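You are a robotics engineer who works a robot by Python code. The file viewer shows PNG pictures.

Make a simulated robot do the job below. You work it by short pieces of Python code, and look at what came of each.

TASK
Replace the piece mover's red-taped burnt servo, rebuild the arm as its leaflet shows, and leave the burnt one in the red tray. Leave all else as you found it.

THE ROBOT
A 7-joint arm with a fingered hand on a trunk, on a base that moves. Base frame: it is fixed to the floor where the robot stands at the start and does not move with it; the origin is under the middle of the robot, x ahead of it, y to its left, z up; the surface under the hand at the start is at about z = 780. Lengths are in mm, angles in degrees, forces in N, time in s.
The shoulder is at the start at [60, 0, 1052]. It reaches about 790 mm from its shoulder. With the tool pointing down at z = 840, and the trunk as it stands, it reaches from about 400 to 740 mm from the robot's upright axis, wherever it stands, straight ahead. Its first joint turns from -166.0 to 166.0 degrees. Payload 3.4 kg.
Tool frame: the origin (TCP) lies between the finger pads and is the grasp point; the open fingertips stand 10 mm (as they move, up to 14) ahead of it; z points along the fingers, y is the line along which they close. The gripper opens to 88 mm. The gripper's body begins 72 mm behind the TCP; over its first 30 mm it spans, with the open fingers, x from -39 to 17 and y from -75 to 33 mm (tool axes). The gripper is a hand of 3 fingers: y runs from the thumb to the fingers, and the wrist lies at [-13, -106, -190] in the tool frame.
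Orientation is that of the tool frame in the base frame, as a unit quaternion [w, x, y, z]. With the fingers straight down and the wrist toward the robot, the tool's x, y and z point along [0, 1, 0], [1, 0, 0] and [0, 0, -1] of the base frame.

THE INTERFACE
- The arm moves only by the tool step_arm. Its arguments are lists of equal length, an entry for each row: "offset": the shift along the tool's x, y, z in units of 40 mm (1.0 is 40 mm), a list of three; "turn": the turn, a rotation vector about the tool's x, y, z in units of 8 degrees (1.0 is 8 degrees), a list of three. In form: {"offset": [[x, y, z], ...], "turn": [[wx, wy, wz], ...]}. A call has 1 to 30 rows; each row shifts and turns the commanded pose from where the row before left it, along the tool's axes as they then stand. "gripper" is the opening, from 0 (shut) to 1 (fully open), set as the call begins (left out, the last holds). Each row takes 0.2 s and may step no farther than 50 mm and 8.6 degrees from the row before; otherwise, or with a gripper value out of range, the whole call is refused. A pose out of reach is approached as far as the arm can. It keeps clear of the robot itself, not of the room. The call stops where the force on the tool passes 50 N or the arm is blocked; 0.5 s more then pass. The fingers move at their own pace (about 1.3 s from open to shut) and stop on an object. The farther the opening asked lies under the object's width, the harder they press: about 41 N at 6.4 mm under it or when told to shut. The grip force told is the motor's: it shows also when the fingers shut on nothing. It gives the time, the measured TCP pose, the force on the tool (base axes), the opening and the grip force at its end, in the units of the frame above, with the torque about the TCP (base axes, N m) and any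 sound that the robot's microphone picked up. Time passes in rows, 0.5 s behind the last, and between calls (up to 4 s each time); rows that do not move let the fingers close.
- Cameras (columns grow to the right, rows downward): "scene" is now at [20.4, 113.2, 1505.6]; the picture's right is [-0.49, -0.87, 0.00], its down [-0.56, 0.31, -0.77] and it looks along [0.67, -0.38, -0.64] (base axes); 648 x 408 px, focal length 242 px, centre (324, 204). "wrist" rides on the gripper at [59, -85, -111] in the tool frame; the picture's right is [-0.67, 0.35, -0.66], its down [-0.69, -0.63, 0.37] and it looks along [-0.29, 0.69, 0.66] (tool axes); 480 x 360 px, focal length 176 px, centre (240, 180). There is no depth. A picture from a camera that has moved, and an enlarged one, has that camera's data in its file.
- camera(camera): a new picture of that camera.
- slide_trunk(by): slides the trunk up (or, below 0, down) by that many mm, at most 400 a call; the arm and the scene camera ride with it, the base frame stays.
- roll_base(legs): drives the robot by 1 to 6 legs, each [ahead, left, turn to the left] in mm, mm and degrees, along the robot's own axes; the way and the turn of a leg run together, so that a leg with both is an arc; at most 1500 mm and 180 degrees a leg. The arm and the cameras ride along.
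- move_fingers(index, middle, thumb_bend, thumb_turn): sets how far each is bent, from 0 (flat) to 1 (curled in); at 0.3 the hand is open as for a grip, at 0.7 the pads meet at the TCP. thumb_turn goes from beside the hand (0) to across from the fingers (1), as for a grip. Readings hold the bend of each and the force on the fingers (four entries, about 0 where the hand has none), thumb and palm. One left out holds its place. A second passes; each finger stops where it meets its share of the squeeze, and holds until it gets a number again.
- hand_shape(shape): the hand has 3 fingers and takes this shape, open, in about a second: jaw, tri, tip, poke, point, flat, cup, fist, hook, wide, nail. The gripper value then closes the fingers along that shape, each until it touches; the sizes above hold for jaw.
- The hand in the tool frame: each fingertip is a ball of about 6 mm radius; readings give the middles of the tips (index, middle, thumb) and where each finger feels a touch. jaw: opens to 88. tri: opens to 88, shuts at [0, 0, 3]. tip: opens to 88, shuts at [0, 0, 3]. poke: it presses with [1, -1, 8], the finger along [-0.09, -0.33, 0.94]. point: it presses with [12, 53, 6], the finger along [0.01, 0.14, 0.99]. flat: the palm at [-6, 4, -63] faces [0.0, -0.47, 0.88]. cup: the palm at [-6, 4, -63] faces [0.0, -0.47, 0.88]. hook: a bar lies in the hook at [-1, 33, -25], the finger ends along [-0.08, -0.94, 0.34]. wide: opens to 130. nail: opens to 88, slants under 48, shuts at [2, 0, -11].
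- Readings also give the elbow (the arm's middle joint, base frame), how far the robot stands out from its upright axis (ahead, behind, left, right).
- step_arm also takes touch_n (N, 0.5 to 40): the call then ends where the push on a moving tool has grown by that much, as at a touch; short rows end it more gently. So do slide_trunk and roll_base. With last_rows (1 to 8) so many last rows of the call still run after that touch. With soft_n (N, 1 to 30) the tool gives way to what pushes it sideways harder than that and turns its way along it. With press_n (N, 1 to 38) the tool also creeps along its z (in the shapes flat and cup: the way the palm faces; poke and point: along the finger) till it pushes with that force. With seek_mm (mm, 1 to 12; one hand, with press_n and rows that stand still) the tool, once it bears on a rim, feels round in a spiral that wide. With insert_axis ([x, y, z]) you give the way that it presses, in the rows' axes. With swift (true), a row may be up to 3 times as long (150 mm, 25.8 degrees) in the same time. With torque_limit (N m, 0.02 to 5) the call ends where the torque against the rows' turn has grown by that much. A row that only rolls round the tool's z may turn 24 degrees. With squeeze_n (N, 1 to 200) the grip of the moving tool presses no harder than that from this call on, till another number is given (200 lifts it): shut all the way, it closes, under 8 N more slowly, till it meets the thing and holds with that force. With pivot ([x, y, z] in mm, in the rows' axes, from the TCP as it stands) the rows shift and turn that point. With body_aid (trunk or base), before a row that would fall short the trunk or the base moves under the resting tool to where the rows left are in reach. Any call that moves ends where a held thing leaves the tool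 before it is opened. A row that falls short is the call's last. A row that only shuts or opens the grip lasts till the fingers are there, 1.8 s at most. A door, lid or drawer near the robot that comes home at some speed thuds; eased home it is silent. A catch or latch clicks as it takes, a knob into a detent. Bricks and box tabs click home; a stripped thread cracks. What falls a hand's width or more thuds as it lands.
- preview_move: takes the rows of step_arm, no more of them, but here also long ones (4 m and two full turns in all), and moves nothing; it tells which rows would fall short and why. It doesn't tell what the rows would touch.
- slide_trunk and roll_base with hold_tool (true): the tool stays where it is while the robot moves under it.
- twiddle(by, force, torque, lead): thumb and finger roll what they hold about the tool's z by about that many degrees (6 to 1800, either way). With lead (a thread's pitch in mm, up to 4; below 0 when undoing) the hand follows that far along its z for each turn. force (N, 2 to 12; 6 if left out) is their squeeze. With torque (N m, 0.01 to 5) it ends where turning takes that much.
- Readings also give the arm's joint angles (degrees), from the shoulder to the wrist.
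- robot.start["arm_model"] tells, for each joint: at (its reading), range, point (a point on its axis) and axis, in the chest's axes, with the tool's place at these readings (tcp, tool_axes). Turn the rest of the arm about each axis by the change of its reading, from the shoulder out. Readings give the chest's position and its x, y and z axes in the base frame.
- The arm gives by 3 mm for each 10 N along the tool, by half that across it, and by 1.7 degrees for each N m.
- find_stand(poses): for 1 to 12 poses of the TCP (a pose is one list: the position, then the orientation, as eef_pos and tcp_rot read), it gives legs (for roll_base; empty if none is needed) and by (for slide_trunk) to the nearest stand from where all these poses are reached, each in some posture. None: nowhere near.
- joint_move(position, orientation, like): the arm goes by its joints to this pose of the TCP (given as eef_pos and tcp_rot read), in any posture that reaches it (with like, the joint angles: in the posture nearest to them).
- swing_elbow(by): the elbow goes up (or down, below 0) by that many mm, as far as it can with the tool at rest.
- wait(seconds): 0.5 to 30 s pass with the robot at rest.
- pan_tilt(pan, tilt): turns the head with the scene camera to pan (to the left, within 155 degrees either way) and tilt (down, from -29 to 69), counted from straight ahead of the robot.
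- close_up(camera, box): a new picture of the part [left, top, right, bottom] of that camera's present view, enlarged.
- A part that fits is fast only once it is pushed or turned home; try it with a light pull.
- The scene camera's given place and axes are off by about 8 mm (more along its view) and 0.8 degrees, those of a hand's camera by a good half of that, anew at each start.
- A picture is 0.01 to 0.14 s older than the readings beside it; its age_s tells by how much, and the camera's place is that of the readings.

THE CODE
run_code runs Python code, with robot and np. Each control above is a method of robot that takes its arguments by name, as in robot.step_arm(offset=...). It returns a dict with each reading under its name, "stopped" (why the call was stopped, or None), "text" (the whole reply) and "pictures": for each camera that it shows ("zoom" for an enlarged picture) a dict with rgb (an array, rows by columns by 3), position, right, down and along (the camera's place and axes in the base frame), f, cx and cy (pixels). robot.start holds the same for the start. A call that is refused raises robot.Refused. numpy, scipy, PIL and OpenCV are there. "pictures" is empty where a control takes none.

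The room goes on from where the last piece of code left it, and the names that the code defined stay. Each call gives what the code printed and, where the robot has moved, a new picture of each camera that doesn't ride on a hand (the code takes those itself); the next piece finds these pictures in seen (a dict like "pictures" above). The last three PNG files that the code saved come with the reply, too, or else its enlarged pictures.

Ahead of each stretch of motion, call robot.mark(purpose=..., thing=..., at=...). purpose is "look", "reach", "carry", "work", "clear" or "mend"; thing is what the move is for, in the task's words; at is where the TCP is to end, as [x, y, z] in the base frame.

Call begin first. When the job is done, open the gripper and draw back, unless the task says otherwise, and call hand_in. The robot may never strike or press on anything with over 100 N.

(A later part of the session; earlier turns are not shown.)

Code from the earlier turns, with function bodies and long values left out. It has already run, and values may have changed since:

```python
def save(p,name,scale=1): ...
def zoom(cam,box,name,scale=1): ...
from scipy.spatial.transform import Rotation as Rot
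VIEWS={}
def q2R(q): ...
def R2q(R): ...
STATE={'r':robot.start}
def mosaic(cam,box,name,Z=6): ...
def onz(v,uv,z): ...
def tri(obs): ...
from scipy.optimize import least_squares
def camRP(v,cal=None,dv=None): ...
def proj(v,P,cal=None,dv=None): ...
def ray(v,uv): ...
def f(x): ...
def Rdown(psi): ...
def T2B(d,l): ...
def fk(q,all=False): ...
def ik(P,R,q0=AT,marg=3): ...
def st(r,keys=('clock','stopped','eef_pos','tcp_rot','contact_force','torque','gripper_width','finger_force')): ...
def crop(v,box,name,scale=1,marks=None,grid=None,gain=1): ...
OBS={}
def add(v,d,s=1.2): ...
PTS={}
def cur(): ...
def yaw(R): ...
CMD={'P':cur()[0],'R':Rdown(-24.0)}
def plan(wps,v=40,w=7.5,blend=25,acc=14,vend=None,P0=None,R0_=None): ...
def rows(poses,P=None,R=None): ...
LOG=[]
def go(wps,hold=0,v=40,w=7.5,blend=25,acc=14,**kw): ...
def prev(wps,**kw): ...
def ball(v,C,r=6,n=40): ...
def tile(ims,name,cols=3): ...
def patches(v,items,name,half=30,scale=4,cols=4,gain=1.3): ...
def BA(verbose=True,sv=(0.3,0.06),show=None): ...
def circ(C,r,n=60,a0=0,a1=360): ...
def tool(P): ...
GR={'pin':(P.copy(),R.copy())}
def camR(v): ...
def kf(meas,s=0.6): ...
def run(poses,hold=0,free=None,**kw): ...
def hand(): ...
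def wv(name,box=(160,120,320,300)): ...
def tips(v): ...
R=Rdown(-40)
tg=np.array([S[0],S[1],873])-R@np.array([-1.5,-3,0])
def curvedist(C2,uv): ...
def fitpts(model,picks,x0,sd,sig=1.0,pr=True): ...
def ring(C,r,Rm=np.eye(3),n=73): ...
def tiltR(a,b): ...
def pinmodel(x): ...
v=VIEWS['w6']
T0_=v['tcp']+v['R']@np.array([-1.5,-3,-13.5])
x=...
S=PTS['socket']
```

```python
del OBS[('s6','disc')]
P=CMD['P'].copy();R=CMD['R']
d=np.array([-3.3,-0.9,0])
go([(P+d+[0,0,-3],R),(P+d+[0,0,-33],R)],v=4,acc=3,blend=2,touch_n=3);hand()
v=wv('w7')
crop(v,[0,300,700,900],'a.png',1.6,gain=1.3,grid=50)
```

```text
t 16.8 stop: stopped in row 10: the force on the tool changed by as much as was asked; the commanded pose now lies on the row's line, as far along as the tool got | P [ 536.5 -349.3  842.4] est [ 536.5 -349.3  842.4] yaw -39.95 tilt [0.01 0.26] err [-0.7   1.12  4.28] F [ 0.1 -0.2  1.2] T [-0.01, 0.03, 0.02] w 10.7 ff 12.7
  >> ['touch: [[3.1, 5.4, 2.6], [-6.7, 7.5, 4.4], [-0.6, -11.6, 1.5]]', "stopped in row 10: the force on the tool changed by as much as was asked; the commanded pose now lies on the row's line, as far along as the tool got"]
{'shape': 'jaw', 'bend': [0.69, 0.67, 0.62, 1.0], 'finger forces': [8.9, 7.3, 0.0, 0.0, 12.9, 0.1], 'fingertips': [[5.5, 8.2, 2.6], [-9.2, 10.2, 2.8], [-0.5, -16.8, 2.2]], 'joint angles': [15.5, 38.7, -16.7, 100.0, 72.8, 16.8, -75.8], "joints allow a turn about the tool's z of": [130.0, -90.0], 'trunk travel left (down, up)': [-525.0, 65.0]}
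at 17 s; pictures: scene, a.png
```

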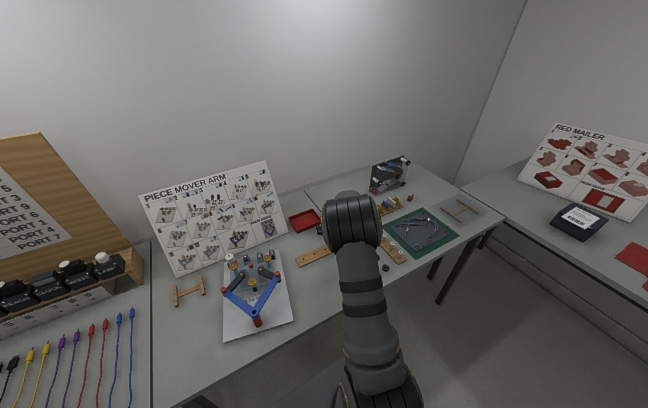

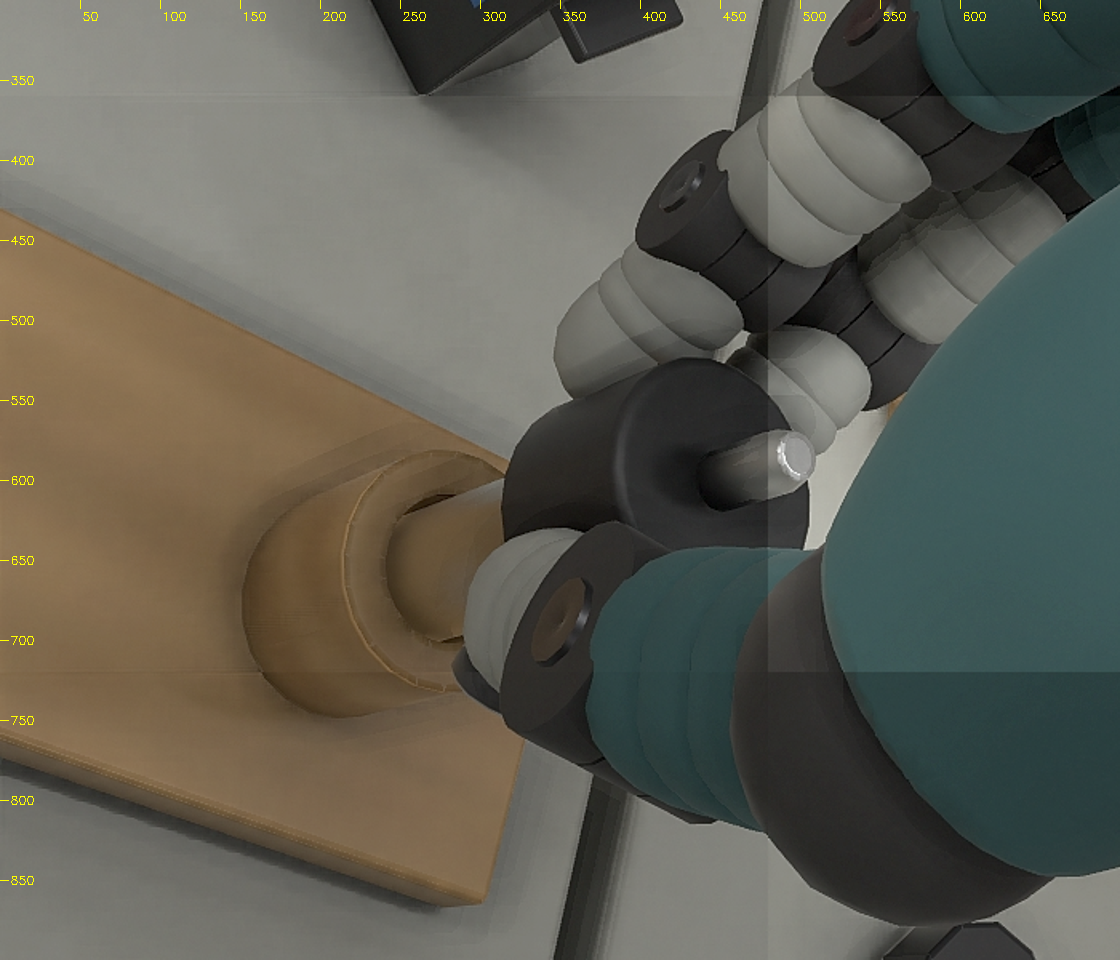

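```python
def run(poses,hold=0,**kw):
    poses=list(poses)+[poses[-1] if poses else (CMD['P'],CMD['R'])]*hold
    while poses:
        ch,poses=poses[:30],poses[30:]
        off,tr=rows(ch);P0=CMD['P'].copy()
        r=robot.step_arm(offset=off,turn=tr,**kw);STATE['r']=r;LOG.append({k:x for k,x in r.items() if k!='pictures'})
        CMD['var']+=(0.004*np.linalg.norm(ch[-1][0]-CMD['P']))**2+0.05**2+(0.01*np.degrees(Rot.from_matrix(CMD['R'].T@ch[-1][1]).magnitude()))**2
        CMD['P'],CMD['R']=ch[-1];CMD['camused']=False
        if r['stopped'] or 'press_n' in kw or 'soft_n' in kw: break
    P,R=cur();err=P-CMD['P'];F=np.array(r.get('mean force',r['contact_force']))
    if r['stopped'] and "row's line" in r['stopped'] and 'soft_n' not in kw and 'press_n' not in kw:
        L=np.array([P0]+[c[0] for c in ch]);a=L[:-1];d=L[1:]-a;t=np.clip(((P-a)*d).sum(1)/np.maximum((d*d).sum(1),1e-9),0,1);Q=a+t[:,None]*d
        CMD['P']=Q[np.argmin(np.linalg.norm(Q-P,axis=1))];CMD['R']=R;CMD['var']=0.4**2
    elif r['stopped'] or 'press_n' in kw or 'soft_n' in kw or (np.linalg.norm(err)>4 and np.linalg.norm(F)<2.5):
        CMD['P'],CMD['R']=P,R;CMD['var']=0.6**2
    elif np.linalg.norm(F)<2.5:
        kf(P);CMD['R']=R
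    else: CMD['camused']=True
    print('t',r['clock'],'stop:',r['stopped'],'| P',P,'est',CMD['P'],'yaw %.2f'%yaw(R),'tilt',np.degrees(R[:2,2]),'err',err,'F',F,'T',r['torque'],'w',r['gripper_width'],'ff',r['finger_force'])
    ex=[l for l in r['text'].split('\n') if l.split(':')[0] not in robot.start and not l.startswith(('mean force','joints allow','stopped in'))]
    if ex: print('  >>',ex)
    return r
PARK={'pin':(CMD['P'].copy(),CMD['R'].copy())}
robot.mark(purpose='clear',thing='centre pin',at=list(CMD['P']+[0,0,45]))
run([],hold=2,gripper=0.45)
P=CMD['P'].copy();R=CMD['R']
Rg=Rdown(0);C=PTS['capR'];tg=np.array([C[0],C[1],867.5])-Rg@np.array([-1.3,-2.5,0])
robot.mark(purpose='reach',thing='right elbow cap',at=list(tg))
go([(P+[0,0,50],R),(tg+[-5,-50,45],Rg),(tg+[0,0,24],Rg)],blend=22);hand()
v=wv('w8',(80,60,320,300))
crop(v,[0,0,1440,1440],'a.png',0.9,marks=[proj(v,circ(C,8,30))],gain=1.3)
```

```text
t 19.2 stop: None | P [ 536.2 -348.9  841.7] est [ 536.62 -348.97  842.05] yaw -39.95 tilt [0.16 0.2 ] err [-0.63  0.11 -0.53] F [ 0.01 -0.25  0.45] T [0.0, 0.01, 0.0] w 38.8 ff 0.0
t 21.9 stop: None | P [582.4 -92.3 891.8] est [582.53 -92.1  891.74] yaw -0.00 tilt [-0.24 -0.08] err [-0.65 -0.99  0.3 ] F [-1.2 -0.8 -0.6] T [0.03, -0.01, -0.01] w 38.8 ff 0.1
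{'shape': 'jaw', 'bend': [0.52, 0.52, 0.52, 1.0], 'finger forces': [0.0, 0.0, 0.0, 0.1, 0.0, 0.0], 'fingertips': [[5.1, 25.7, 3.7], [-8.8, 25.6, 3.9], [0.2, -26.8, 2.5]], 'joint angles': [0.9, 13.3, -3.0, 126.5, 68.9, 17.9, -90.4], "joints allow a turn about the tool's z of": [20.0, -190.0], 'trunk travel left (down, up)': [-525.0, 65.0]}
at 22 s; pictures: scene, a.png
```

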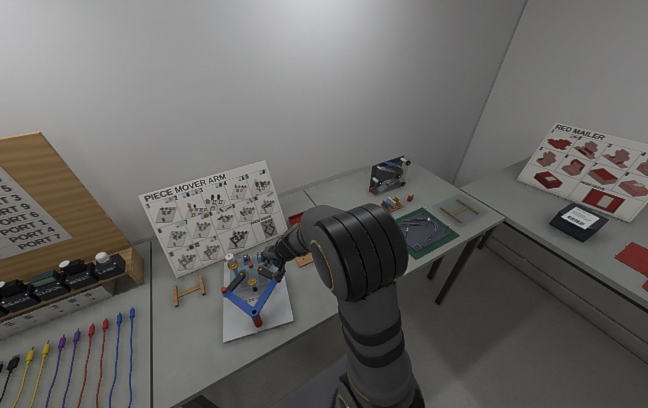

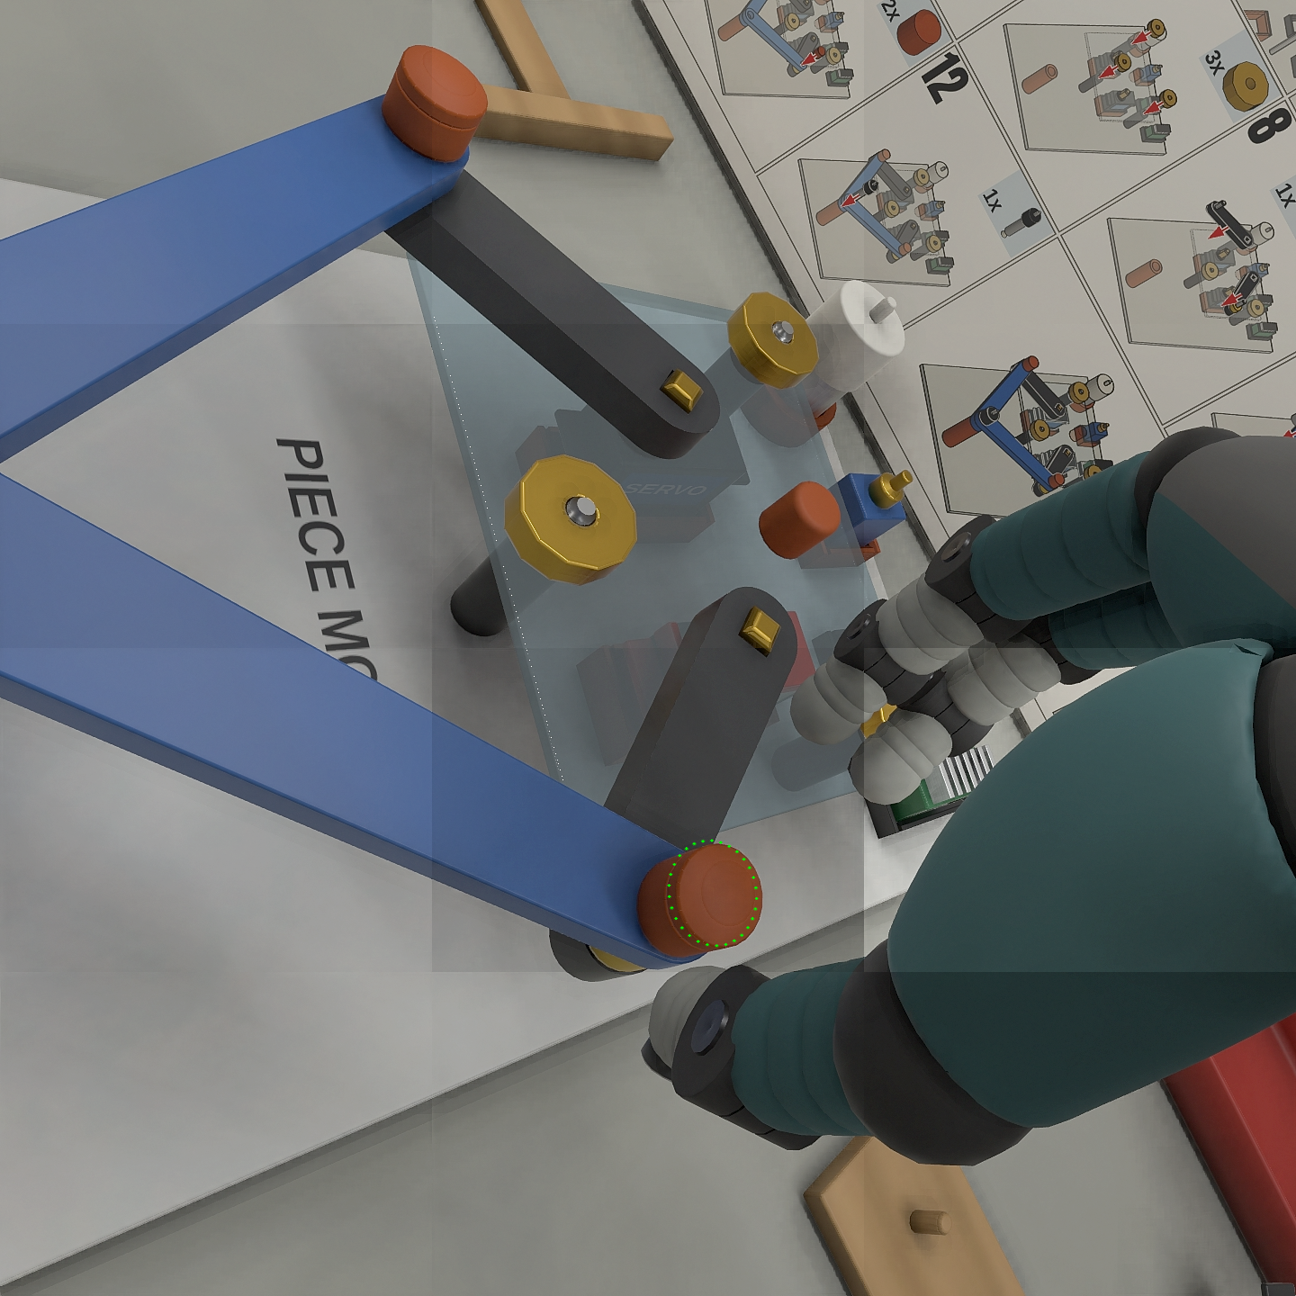

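```python
g={k:np.array(x)/0.9 for k,x in dict(studL=(786,330),studF=(585,509),shaftL=(684,387),shaftR=(763,628),motor=(890,302),blue=(907,476),peg1=(942,1222),knob=(816,508)).items()}
patches('w8',g,'a.png',half=30,scale=5)
crop('w8',[580,880,900,1120],'b.png',3,gain=1.3,grid=20)
```

```text
at 22 s; pictures: a.png, b.png
```

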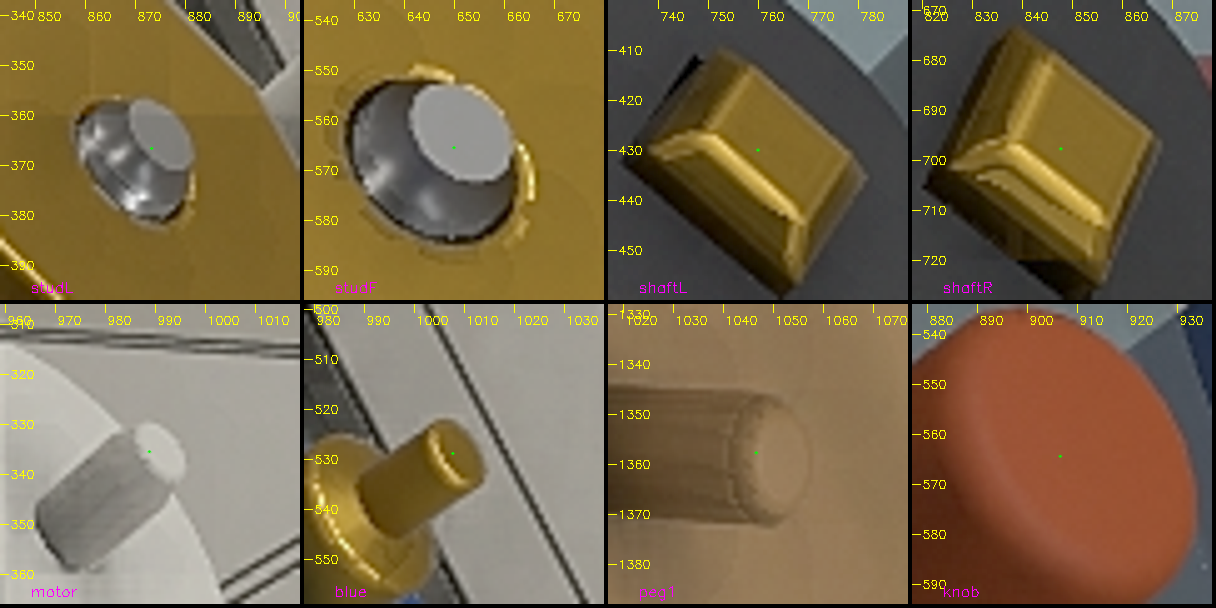

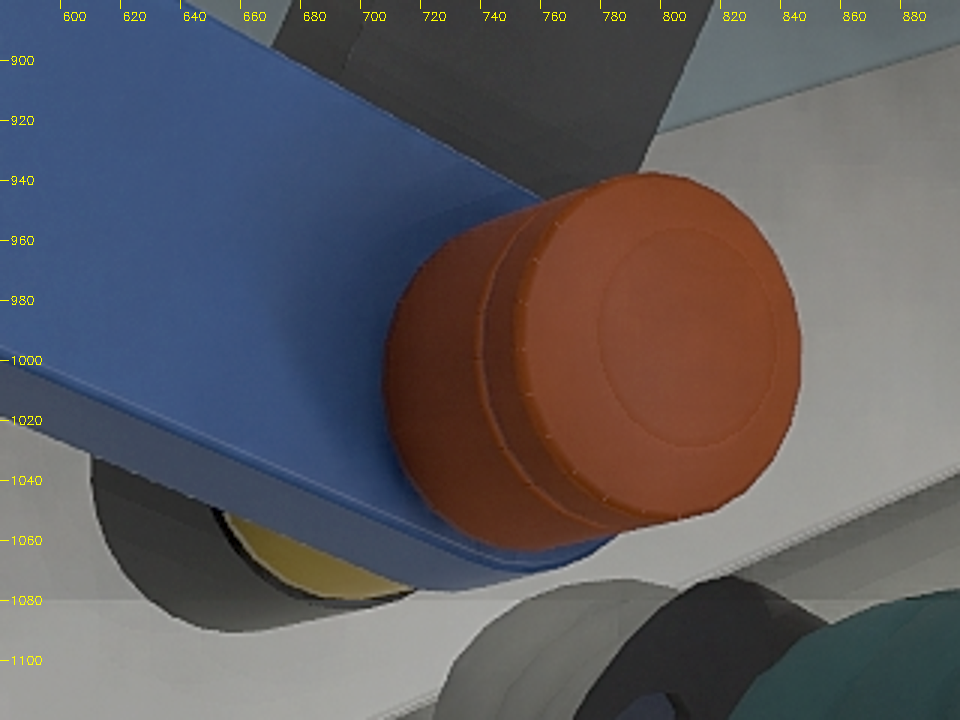

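```python
add('w8',dict(studL=(875.3,364),studF=(651.5,562.5),shaftL=(764.5,426.5),shaftR=(851.5,694.5),motor=(991,335.7),blue=(1008.5,528.5),peg1=(1051.5,1359)),1.0)
add('w8',dict(knob=(910,560)),2)
del OBS[('w0','studF')];del OBS[('w0','capL')]
BA(sv=(0.35,0.05),show=['pin','bFL','bFR','bBL','bBR','capL','capR','studL','studR','studF','shaftL','shaftR','knob','socket','spare','peg1','H_a'])
def capmodel(x): return dict(t=ring(x[:3],x[3]),b=ring(x[:3]-[0,0,x[4]],x[3]),i=ring(x[:3]+[0,0,x[5]],x[6]))
xc=fitpts(capmodel,[('w8','t',[(797,937),(847,997),(830,1040),(834,956),(752,990),(760,1021),(758,964),(800,1054)]),('w8','b',[(707.5,1002),(716,1036),(755,1063),(718,972)]),('w8','i',[(779,990),(809,956),(838.5,995),(810,1028)])],np.r_[PTS['capR'],8,12,1,5],[1,1,0.7,1,3,2,2])
ims=[]
for v,h,sc in(('w8',100,2.5),('w1',100,2.5),('w2',125,2),('s6b',42,6)):
    c=proj(v,xc[:3]-[0,0,10]);M=capmodel(xc)
    ims.append(crop(v,[c[0]-h,c[1]-h,c[0]+h,c[1]+h],None,sc,marks=[proj(v,M[k][::2]) for k in 'tb'],gain=1.4))
tile(ims,'a.png',2)
```

```text
rms 7.38 scene [ 3.19 -2.55 -1.68 -0.44 -0.34  0.92] [1.92 1.64 1.32 0.1  0.14 0.12] 
 wrist [ 3.21  0.32 14.99  0.04  0.36 -0.35] [0.6  0.54 0.96 0.11 0.09 0.1 ] old [ 0.19  0.35 -0.04]
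s0 [ 0.31  0.35 -0.02  0.01 -0.   -0.06]; s1 [ 0.03 -0.04  0.01  0.    0.01  0.01]; s2 [-0.08  0.02  0.03  0.    0.   -0.  ]; s5 [-0.   -0.03  0.01  0.   -0.    0.02]; s6 [-0.01 -0.01  0.01 -0.   -0.   -0.01]; s6b [ 0.01  0.04 -0.03 -0.01  0.    0.01]; w0 [ 0.2   0.14  0.19 -0.03 -0.04 -0.01]; w1 [-0.3  -0.25  0.21  0.01 -0.   -0.05]; w2 [ 0.25  0.24 -0.14  0.02  0.01  0.01]; w3 [ 0.16 -0.03 -0.06 -0.01  0.02  0.01]; w4 [-0.14  0.   -0.02  0.01  0.01 -0.02]; w5 [ 0.11  0.01  0.27 -0.02 -0.03 -0.01]; w6 [ 0.21  0.12  0.03  0.   -0.01  0.02]; w8 [-0.31  0.06 -0.48  0.01  0.03  0.02]; 
H_a [809.76 149.06 786.11] [1.9 1.1 1.6] {'w5': 2.2, 'w4': 0.8, 'w3': 2.6, 'w1': 2.8, 's6b': 120.9} 
bBL [818.12 -44.66 787.05] [3.5 1.4 3.8] {'s1': 0.4, 's0': 0.6, 's5': 0.2, 's6b': 0.2} 
bBR [ 698.89 -204.59  787.69] [1.4 1.3 1.7] {'w1': 2.2, 's0': 0.2, 'w2': 0.2, 's6b': 0.9} 
bFL [593.79 121.53 787.22] [1.  0.7 1.5] {'s1': 0.0, 's0': 0.4, 'w0': 0.1, 'w2': 1.1, 's2': 0.2, 'w3': 0.4, 'w4': 1.1, 's6b': 0.1} 
bFR [475.11 -38.51 787.41] [0.6 0.5 1.6] {'s1': 0.3, 's0': 0.4, 'w0': 1.4, 'w2': 0.2, 's2': 0.5, 's6b': 0.6} 
capL [676.37  35.54 861.35] [1.2 0.7 1.4] {'w1': 0.4, 's1': 0.3, 's0': 0.2, 's6b': 0.4} 
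capR [580.52 -92.66 869.76] [1.  0.9 1.7] {'w1': 1.5, 'w2': 0.4, 's6b': 1.7} 
knob [690.53 -75.29 845.77] [1.7 0.9 1.9] {'w1': 3.3, 's1': 0.5, 's0': 0.8, 's6b': 0.4, 'w8': 1.6} 
peg1 [ 592.76 -223.53  797.52] [1.1 1.7 2.2] {'s6b': 0.6, 'w1': 2.5, 'w8': 0.3} 
pin [552.28  28.37 881.57] [0.8 0.5 1.2] {'w1': 0.3, 's1': 0.4, 's0': 0.6, 'w0': 1.6, 'w2': 0.5, 's2': 0.2, 'w3': 0.3} 
shaftL [686.28 -34.11 844.9 ] [1.3 0.7 1.5] {'w1': 2.3, 's1': 0.3, 's0': 1.0, 'w0': 1.6, 's6b': 0.2, 'w8': 1.6} 
shaftR [651.23 -82.51 843.73] [1.  0.7 1.3] {'w1': 0.7, 's1': 0.0, 's0': 1.0, 'w3': 0.8, 'w4': 1.0, 'w5': 1.5, 's6b': 0.4, 'w8': 1.3} 
socket [ 534.53 -350.4   807.89] [0.7 1.  1.5] {'s0': 0.6, 'w0': 1.0, 'w6': 0.4} 
spare [ 607.88 -374.38  835.75] [1.1 1.4 1.7] {'s1': 0.3, 's0': 0.5, 'w0': 1.8, 's2': 0.7, 'w6': 0.3} 
studF [641.9  -38.14 841.36] [1.2 0.6 1.6] {'w1': 1.5, 's1': 0.2, 's0': 0.3, 's6b': 0.3, 'w8': 0.9} 
studL [736.73 -40.44 842.04] [1.4 0.8 1.4] {'w1': 0.3, 's1': 0.6, 's0': 0.4, 'w0': 0.4, 's2': 0.8, 's5': 0.5, 's6b': 0.3, 'w8': 0.6} 
studR [ 671.31 -128.64  842.11] [1.2 0.9 1.4] {'w1': 0.5, 's1': 0.1, 's0': 0.3, 'w0': 0.9, 'w2': 0.5, 'w5': 0.4, 's6b': 0.2} 
fit [580.27 -93.41 869.83   7.86  11.78   1.86   4.91] sd [0.36 0.28 0.64 0.07 0.28 0.2  0.09] 
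 res [-0.1 -0.4 -1.   1.   0.3 -0.4 -0.4  2.4  0.7 -0.8 -1.1  0.9 -0.3 -0.9  0.3  0.8]
at 22 s; pictures: a.png
```

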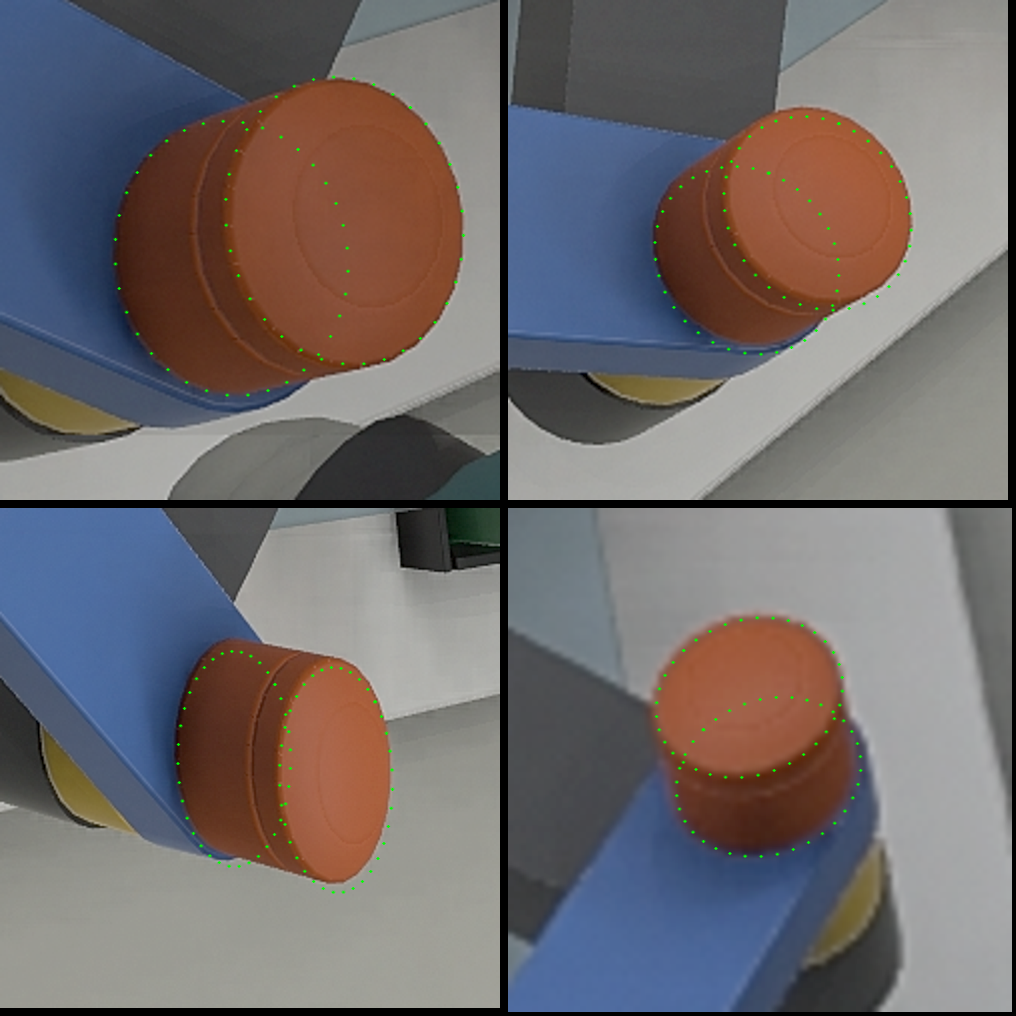

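```python
del OBS[('s6b','H_a')]
Rg=Rdown(0);tg=np.array([580.3,-93.2,868.0])-Rg@np.array([-1.5,-2.0,0])
go([(tg+[0,0,10],Rg),(tg,Rg)],v=12,acc=6,blend=5)
run([],hold=5,gripper=0,squeeze_n=20);hand()
v=wv('w9')
crop(v,[200,350,650,800],'a.png',2,marks=[proj(v,capmodel(xc)[k][::2]) for k in 'tb'],gain=1.4,grid=50)
```

```text
t 23.1 stop: None | P [582.2 -90.2 869. ] est [582.27 -91.22 868.32] yaw -0.00 tilt [0.16 0.16] err [-0.1  1.5  1. ] F [-0.3  0.  -0.3] T [0.03, 0.01, 0.01] w 38.8 ff 0.0
t 25.2 stop: None | P [582.1 -90.1 868.9] est [582.23 -90.94 868.47] yaw -0.00 tilt [0.16 0.16] err [-0.17  1.12  0.58] F [0.   0.06 0.09] T [-0.01, -0.03, 0.04] w 5.3 ff 14.2
  >> ['touch: [[2.1, 3.1, 2.2], [-7.7, 5.8, 3.6], [-0.7, -8.1, 2.0]]']
{'shape': 'jaw', 'bend': [0.71, 0.67, 0.65, 1.0], 'finger forces': [7.9, 8.4, 0.0, 0.1, 12.7, 0.1], 'fingertips': [[4.5, 4.2, 2.4], [-9.4, 9.0, 4.0], [-1.0, -11.8, 2.4]], 'joint angles': [1.6, 17.3, -2.5, 127.2, 84.6, 17.3, -106.7], "joints allow a turn about the tool's z of": [10.0, -190.0], 'trunk travel left (down, up)': [-525.0, 65.0]}
at 25 s; pictures: scene, a.png
```

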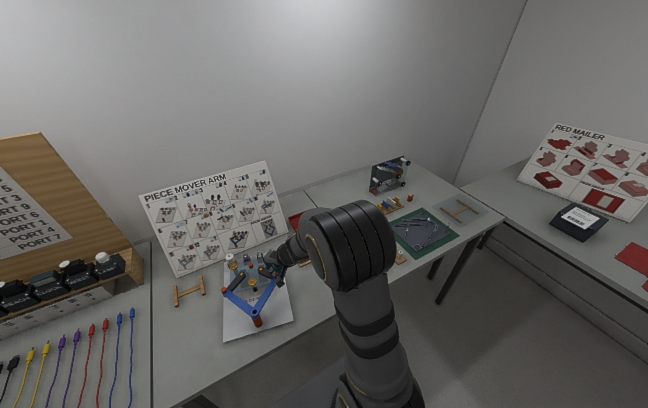

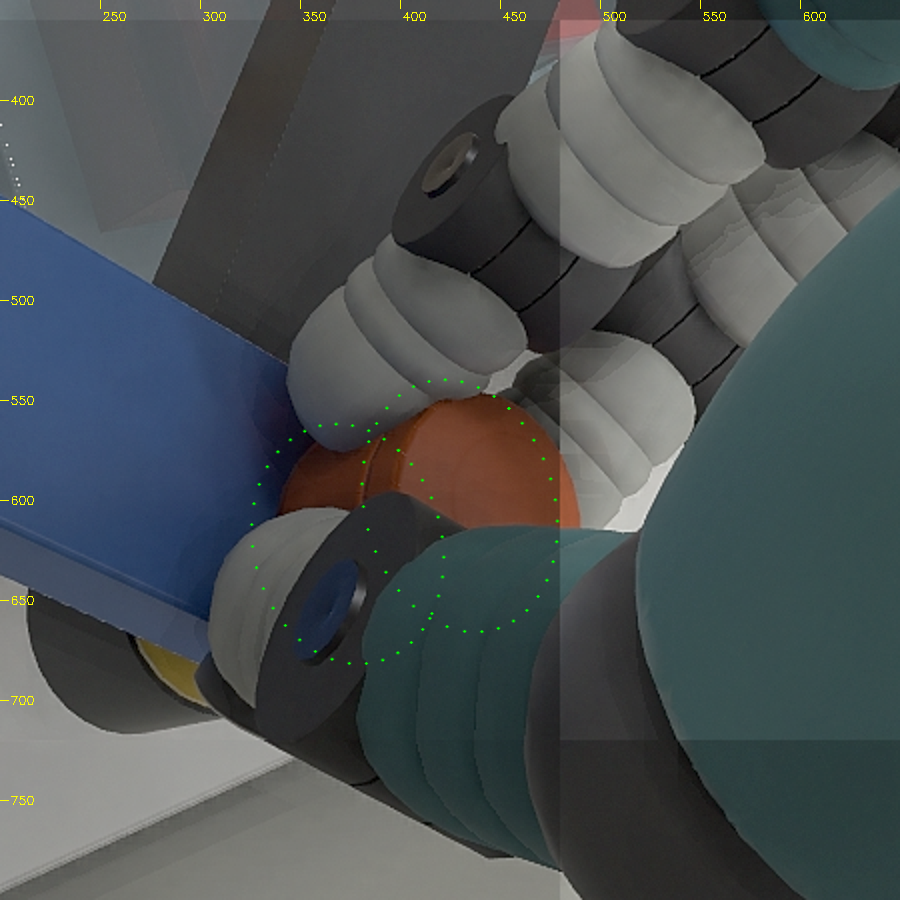

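```python
R=CMD['R'];P=CMD['P'].copy();GR['capR']=(P.copy(),R.copy())
pk=T2B(585,20)
robot.mark(purpose='carry',thing='right elbow cap, to the table',at=[pk[0],pk[1],791])
go([(P+[0,0.8,4],R),(P+[0,0.8,24],R)],v=5,acc=3,blend=2,touch_n=12);hand()
v=wv('w10')
crop(v,[100,350,650,850],'a.png',2,gain=1.4,grid=50)
```

```text
t 26.9 stop: stopped in row 6: the held thing left the tool; the commanded pose is now the measured one | P [581.5 -91.1 882.1] est [581.5 -91.1 882.1] yaw -0.00 tilt [0.16 0.16] err [ -0.91  -1.   -10.13] F [0.2 0.  0.1] T [0.0, 0.01, 0.0] w 0.0 ff 16.4
  >> ['heard: pop']
{'shape': 'jaw', 'bend': [0.7, 0.71, 0.7, 1.0], 'finger forces': [0.0, 0.0, 0.0, 0.0, 0.0, 0.0], 'fingertips': [[5.2, 3.7, 4.4], [-8.4, 1.5, 2.8], [0.0, -5.0, 2.2]], 'joint angles': [0.4, 15.0, -3.7, 127.1, 77.3, 17.8, -99.0], "joints allow a turn about the tool's z of": [360.0, -190.0], 'trunk travel left (down, up)': [-526.0, 64.0]}
at 27 s; pictures: scene, a.png
```

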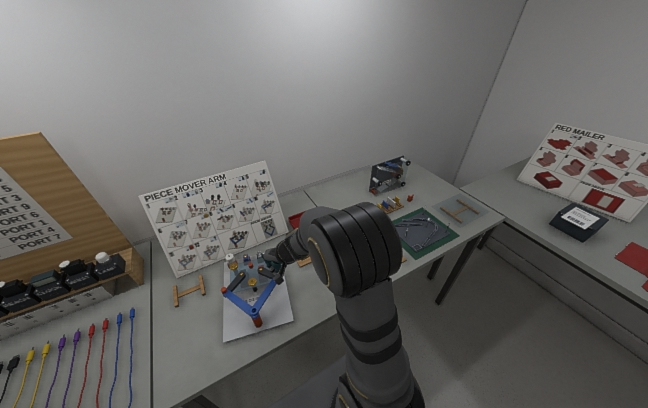

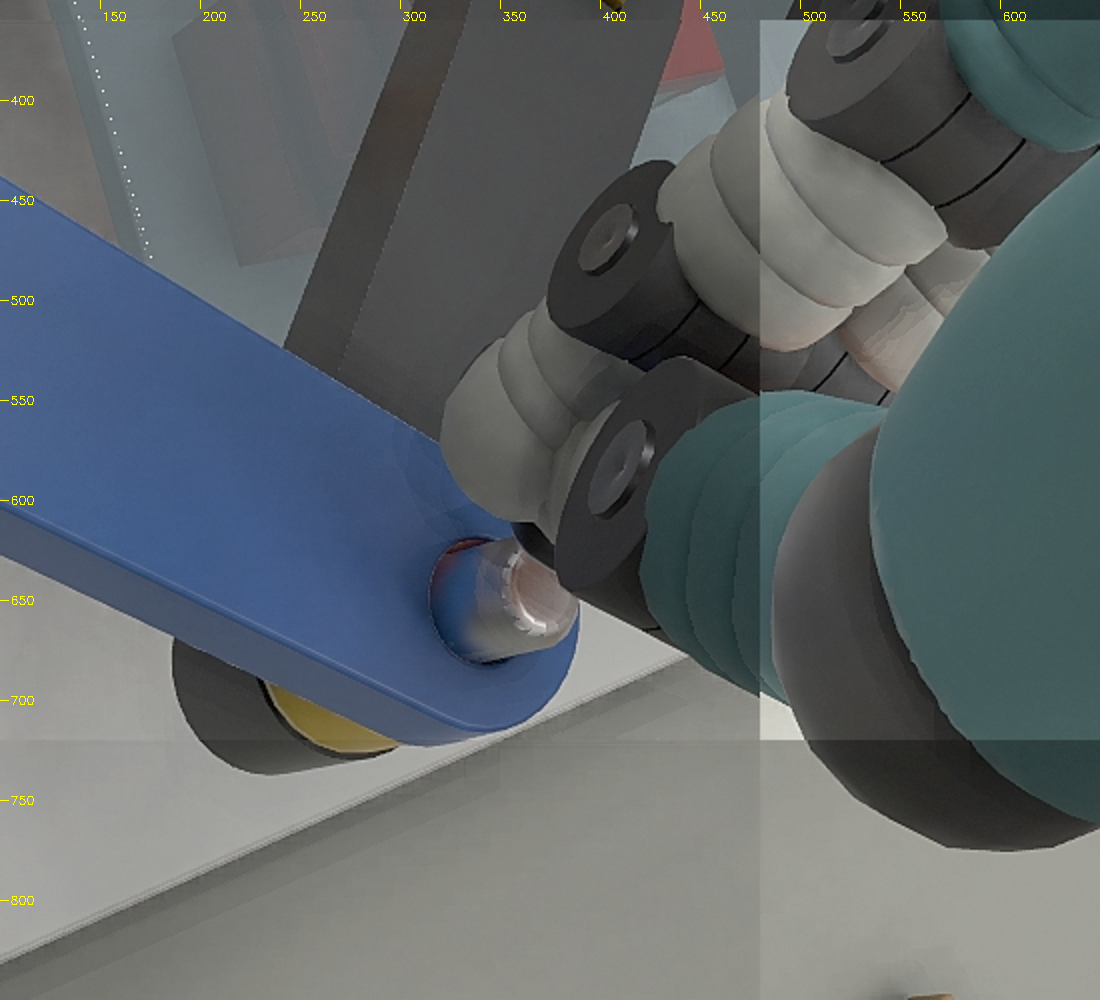

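```python
v=wv('w10b',(80,120,400,360))
crop(v,[0,0,1920,1440],'a.png',0.7,gain=1.3)
v=mosaic('scene',[160,220,376,356],'s10');crop(v,[0,0,1296,816],'b.png',1)
```

```text
at 27 s; pictures: a.png, b.png
```

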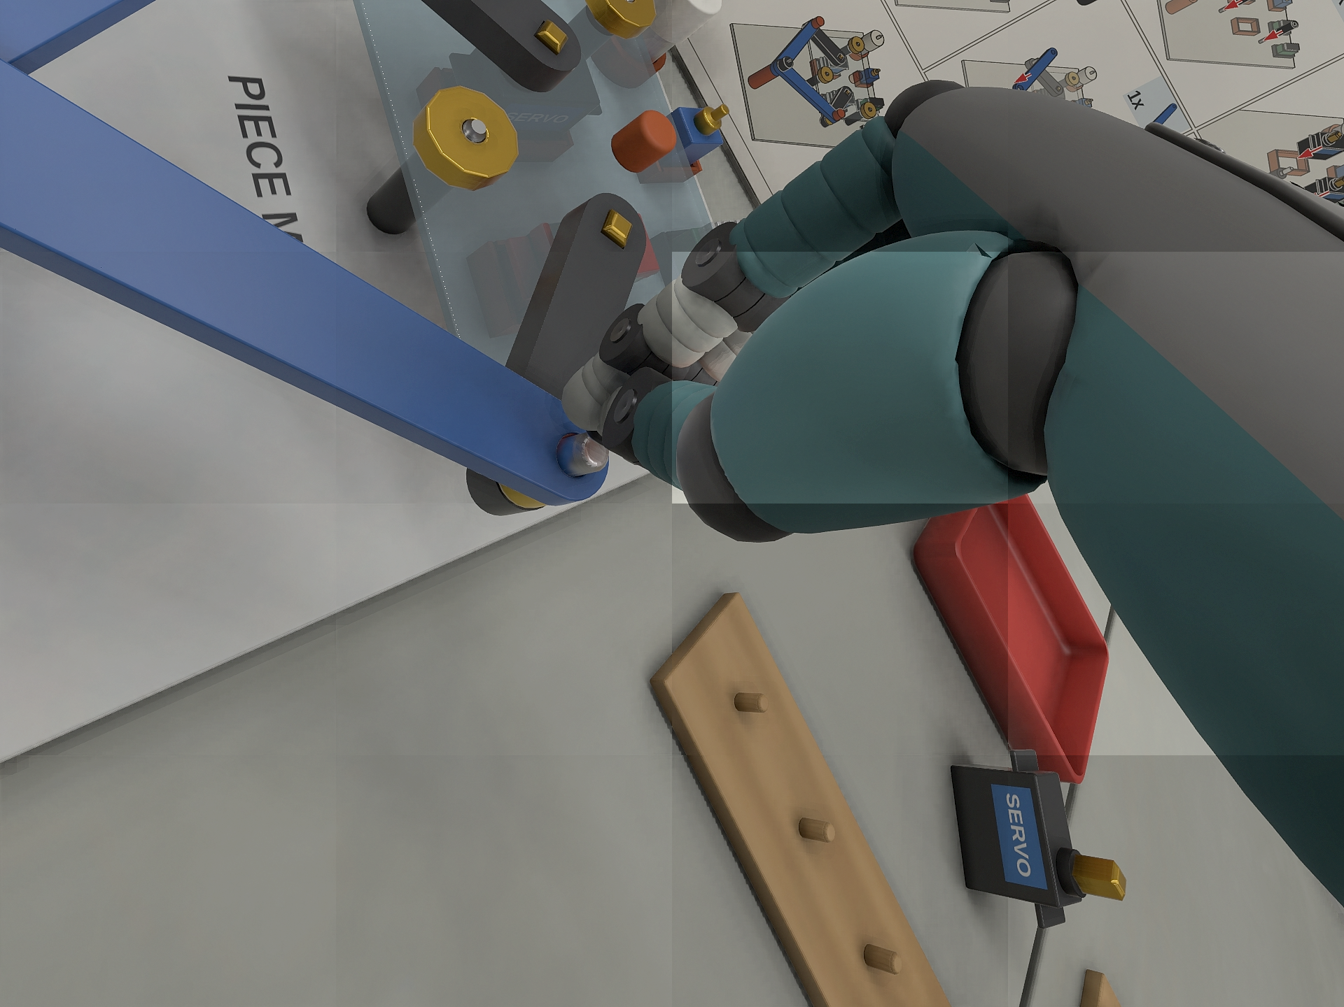

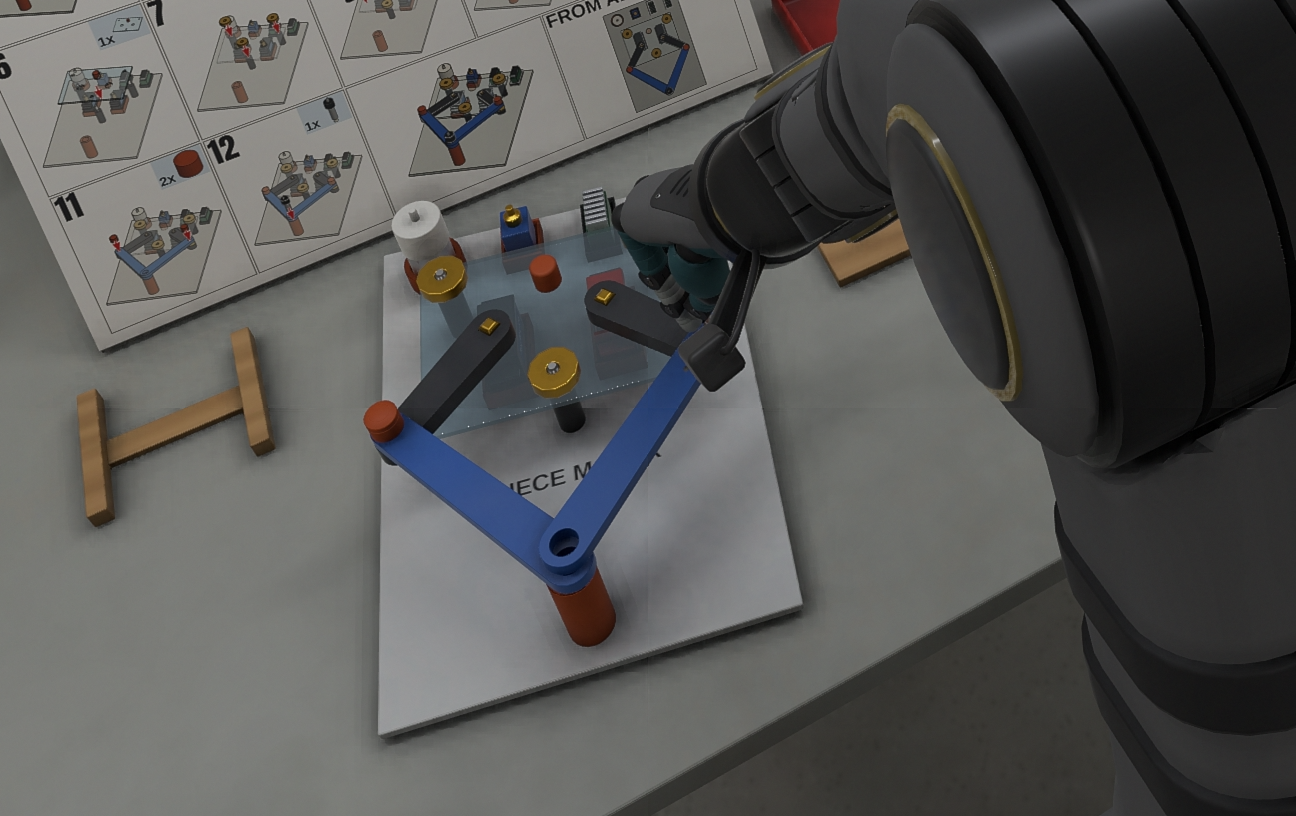

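```python
crop('s10',[600,190,780,400],'a.png',5,gain=1.8)
crop('w10b',[780,280,1180,720],'b.png',2.4,gain=1.6)
r=robot.camera(camera='wrist'); save(r['pictures']['wrist'],'c.png',2)
```

```text
at 27 s; pictures: a.png, b.png, c.png
```

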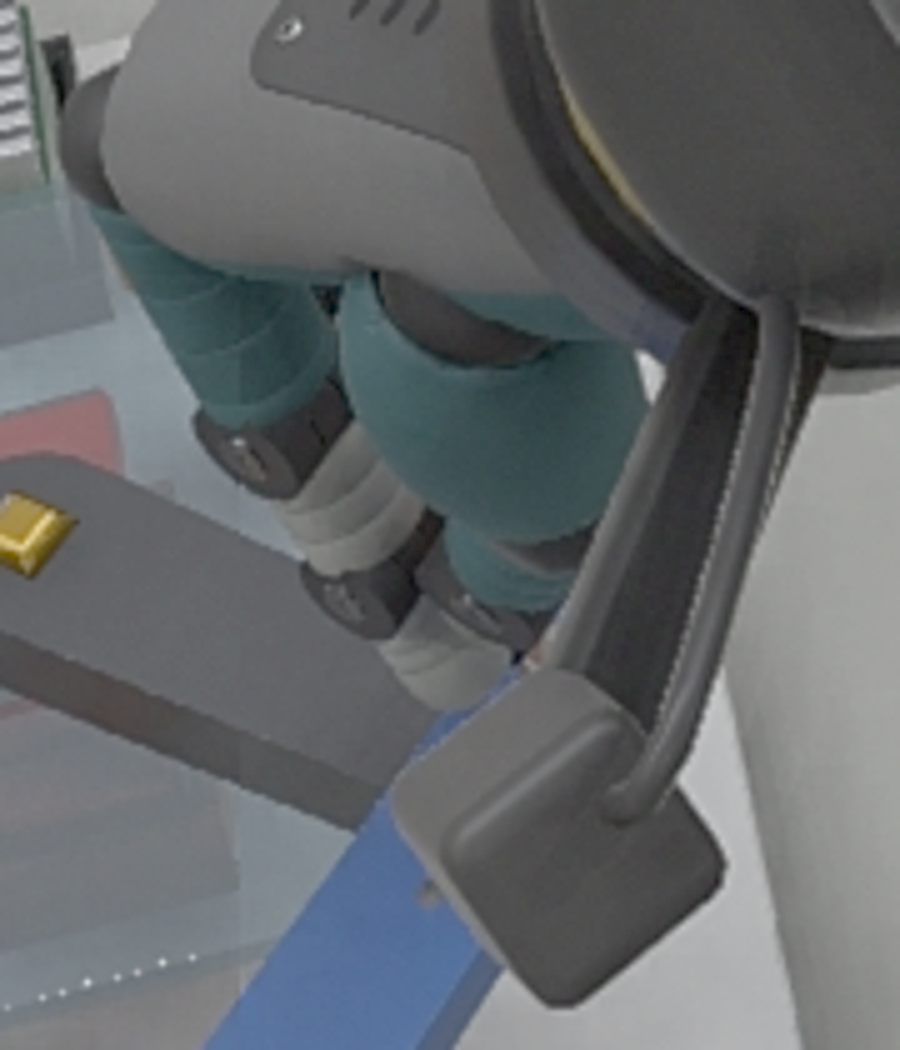

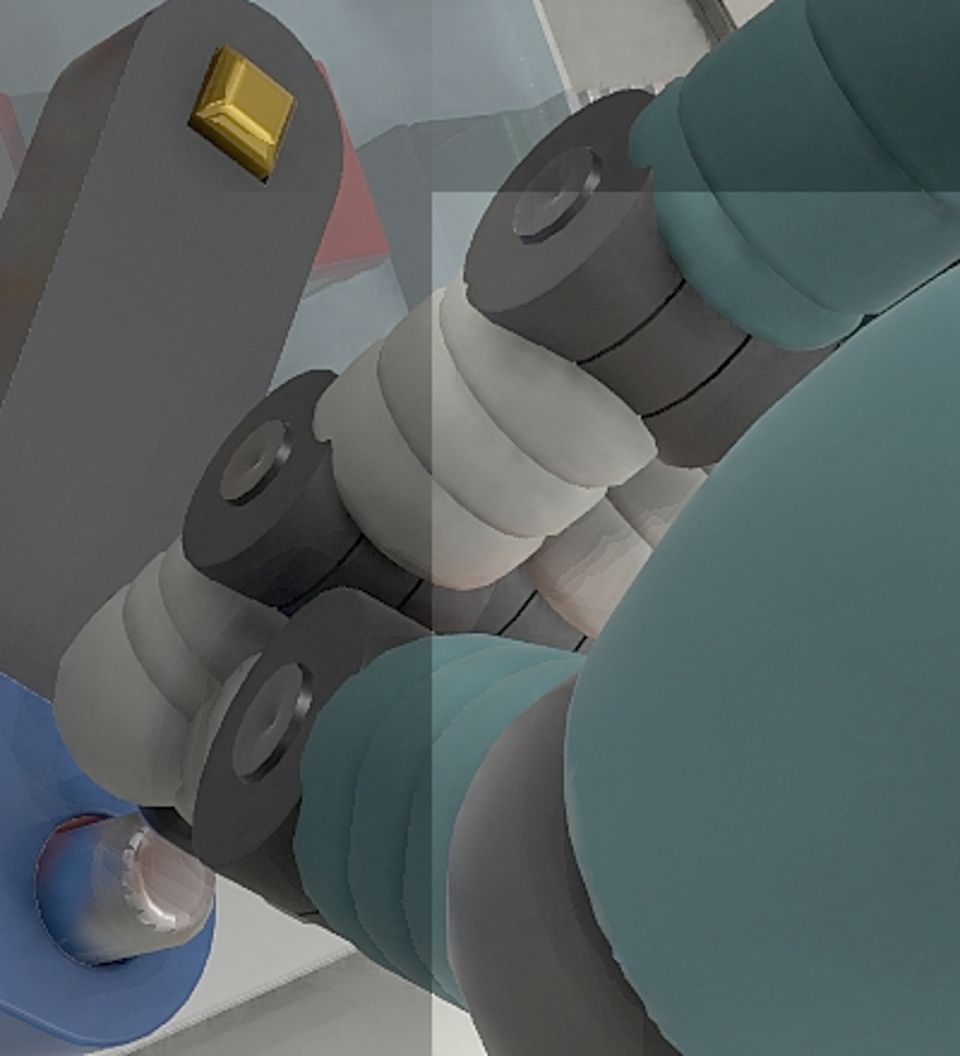

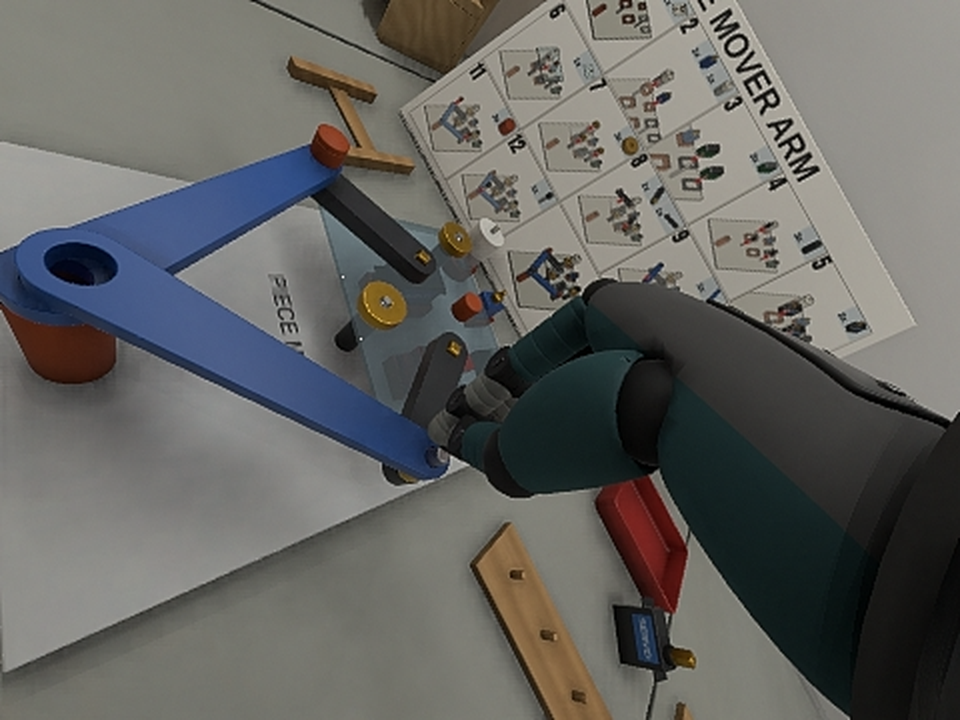

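```python
robot.mark(purpose='mend',thing='right elbow cap that slipped in the fingers',at=[565,-160,850])
P=CMD['P'].copy()
go([(P+[0,-8,8],Rdown(3)),([568,-145,888],Rdown(28)),([565,-160,850],Rdown(42))],v=12,w=3.5,acc=3,blend=15);hand()
v=mosaic('scene',[160,220,376,356],'s11');crop(v,[0,0,1296,816],'b.png',1)
c=proj(v,CMD['P']+[0,0,15]);crop(v,[c[0]-90,c[1]-90,c[0]+90,c[1]+90],'a.png',5,gain=1.6)
r=robot.camera(camera='wrist'); save(r['pictures']['wrist'],'c.png',2)
```

```text
t 31.0 stop: None | P [ 566.  -158.9  849.8] est [ 565.56 -159.39  849.89] yaw 41.95 tilt [ 0.1  -0.05] err [ 1.   1.1 -0.2] F [0.  0.2 0.1] T [0.0, -0.01, -0.02] w 0.0 ff 20.3
{'shape': 'jaw', 'bend': [0.72, 0.72, 0.74, 1.0], 'finger forces': [0.1, 0.0, 0.0, 0.1, 0.0, 0.0], 'fingertips': [[5.3, -0.3, 2.5], [-8.8, 0.9, 2.0], [-1.4, 0.0, 0.0]], 'joint angles': [13.7, 35.4, -7.1, 102.5, 54.5, 53.8, -123.4], "joints allow a turn about the tool's z of": [60.0, -130.0], 'trunk travel left (down, up)': [-526.0, 64.0]}
at 31 s; pictures: scene, b.png, a.png, c.png
```

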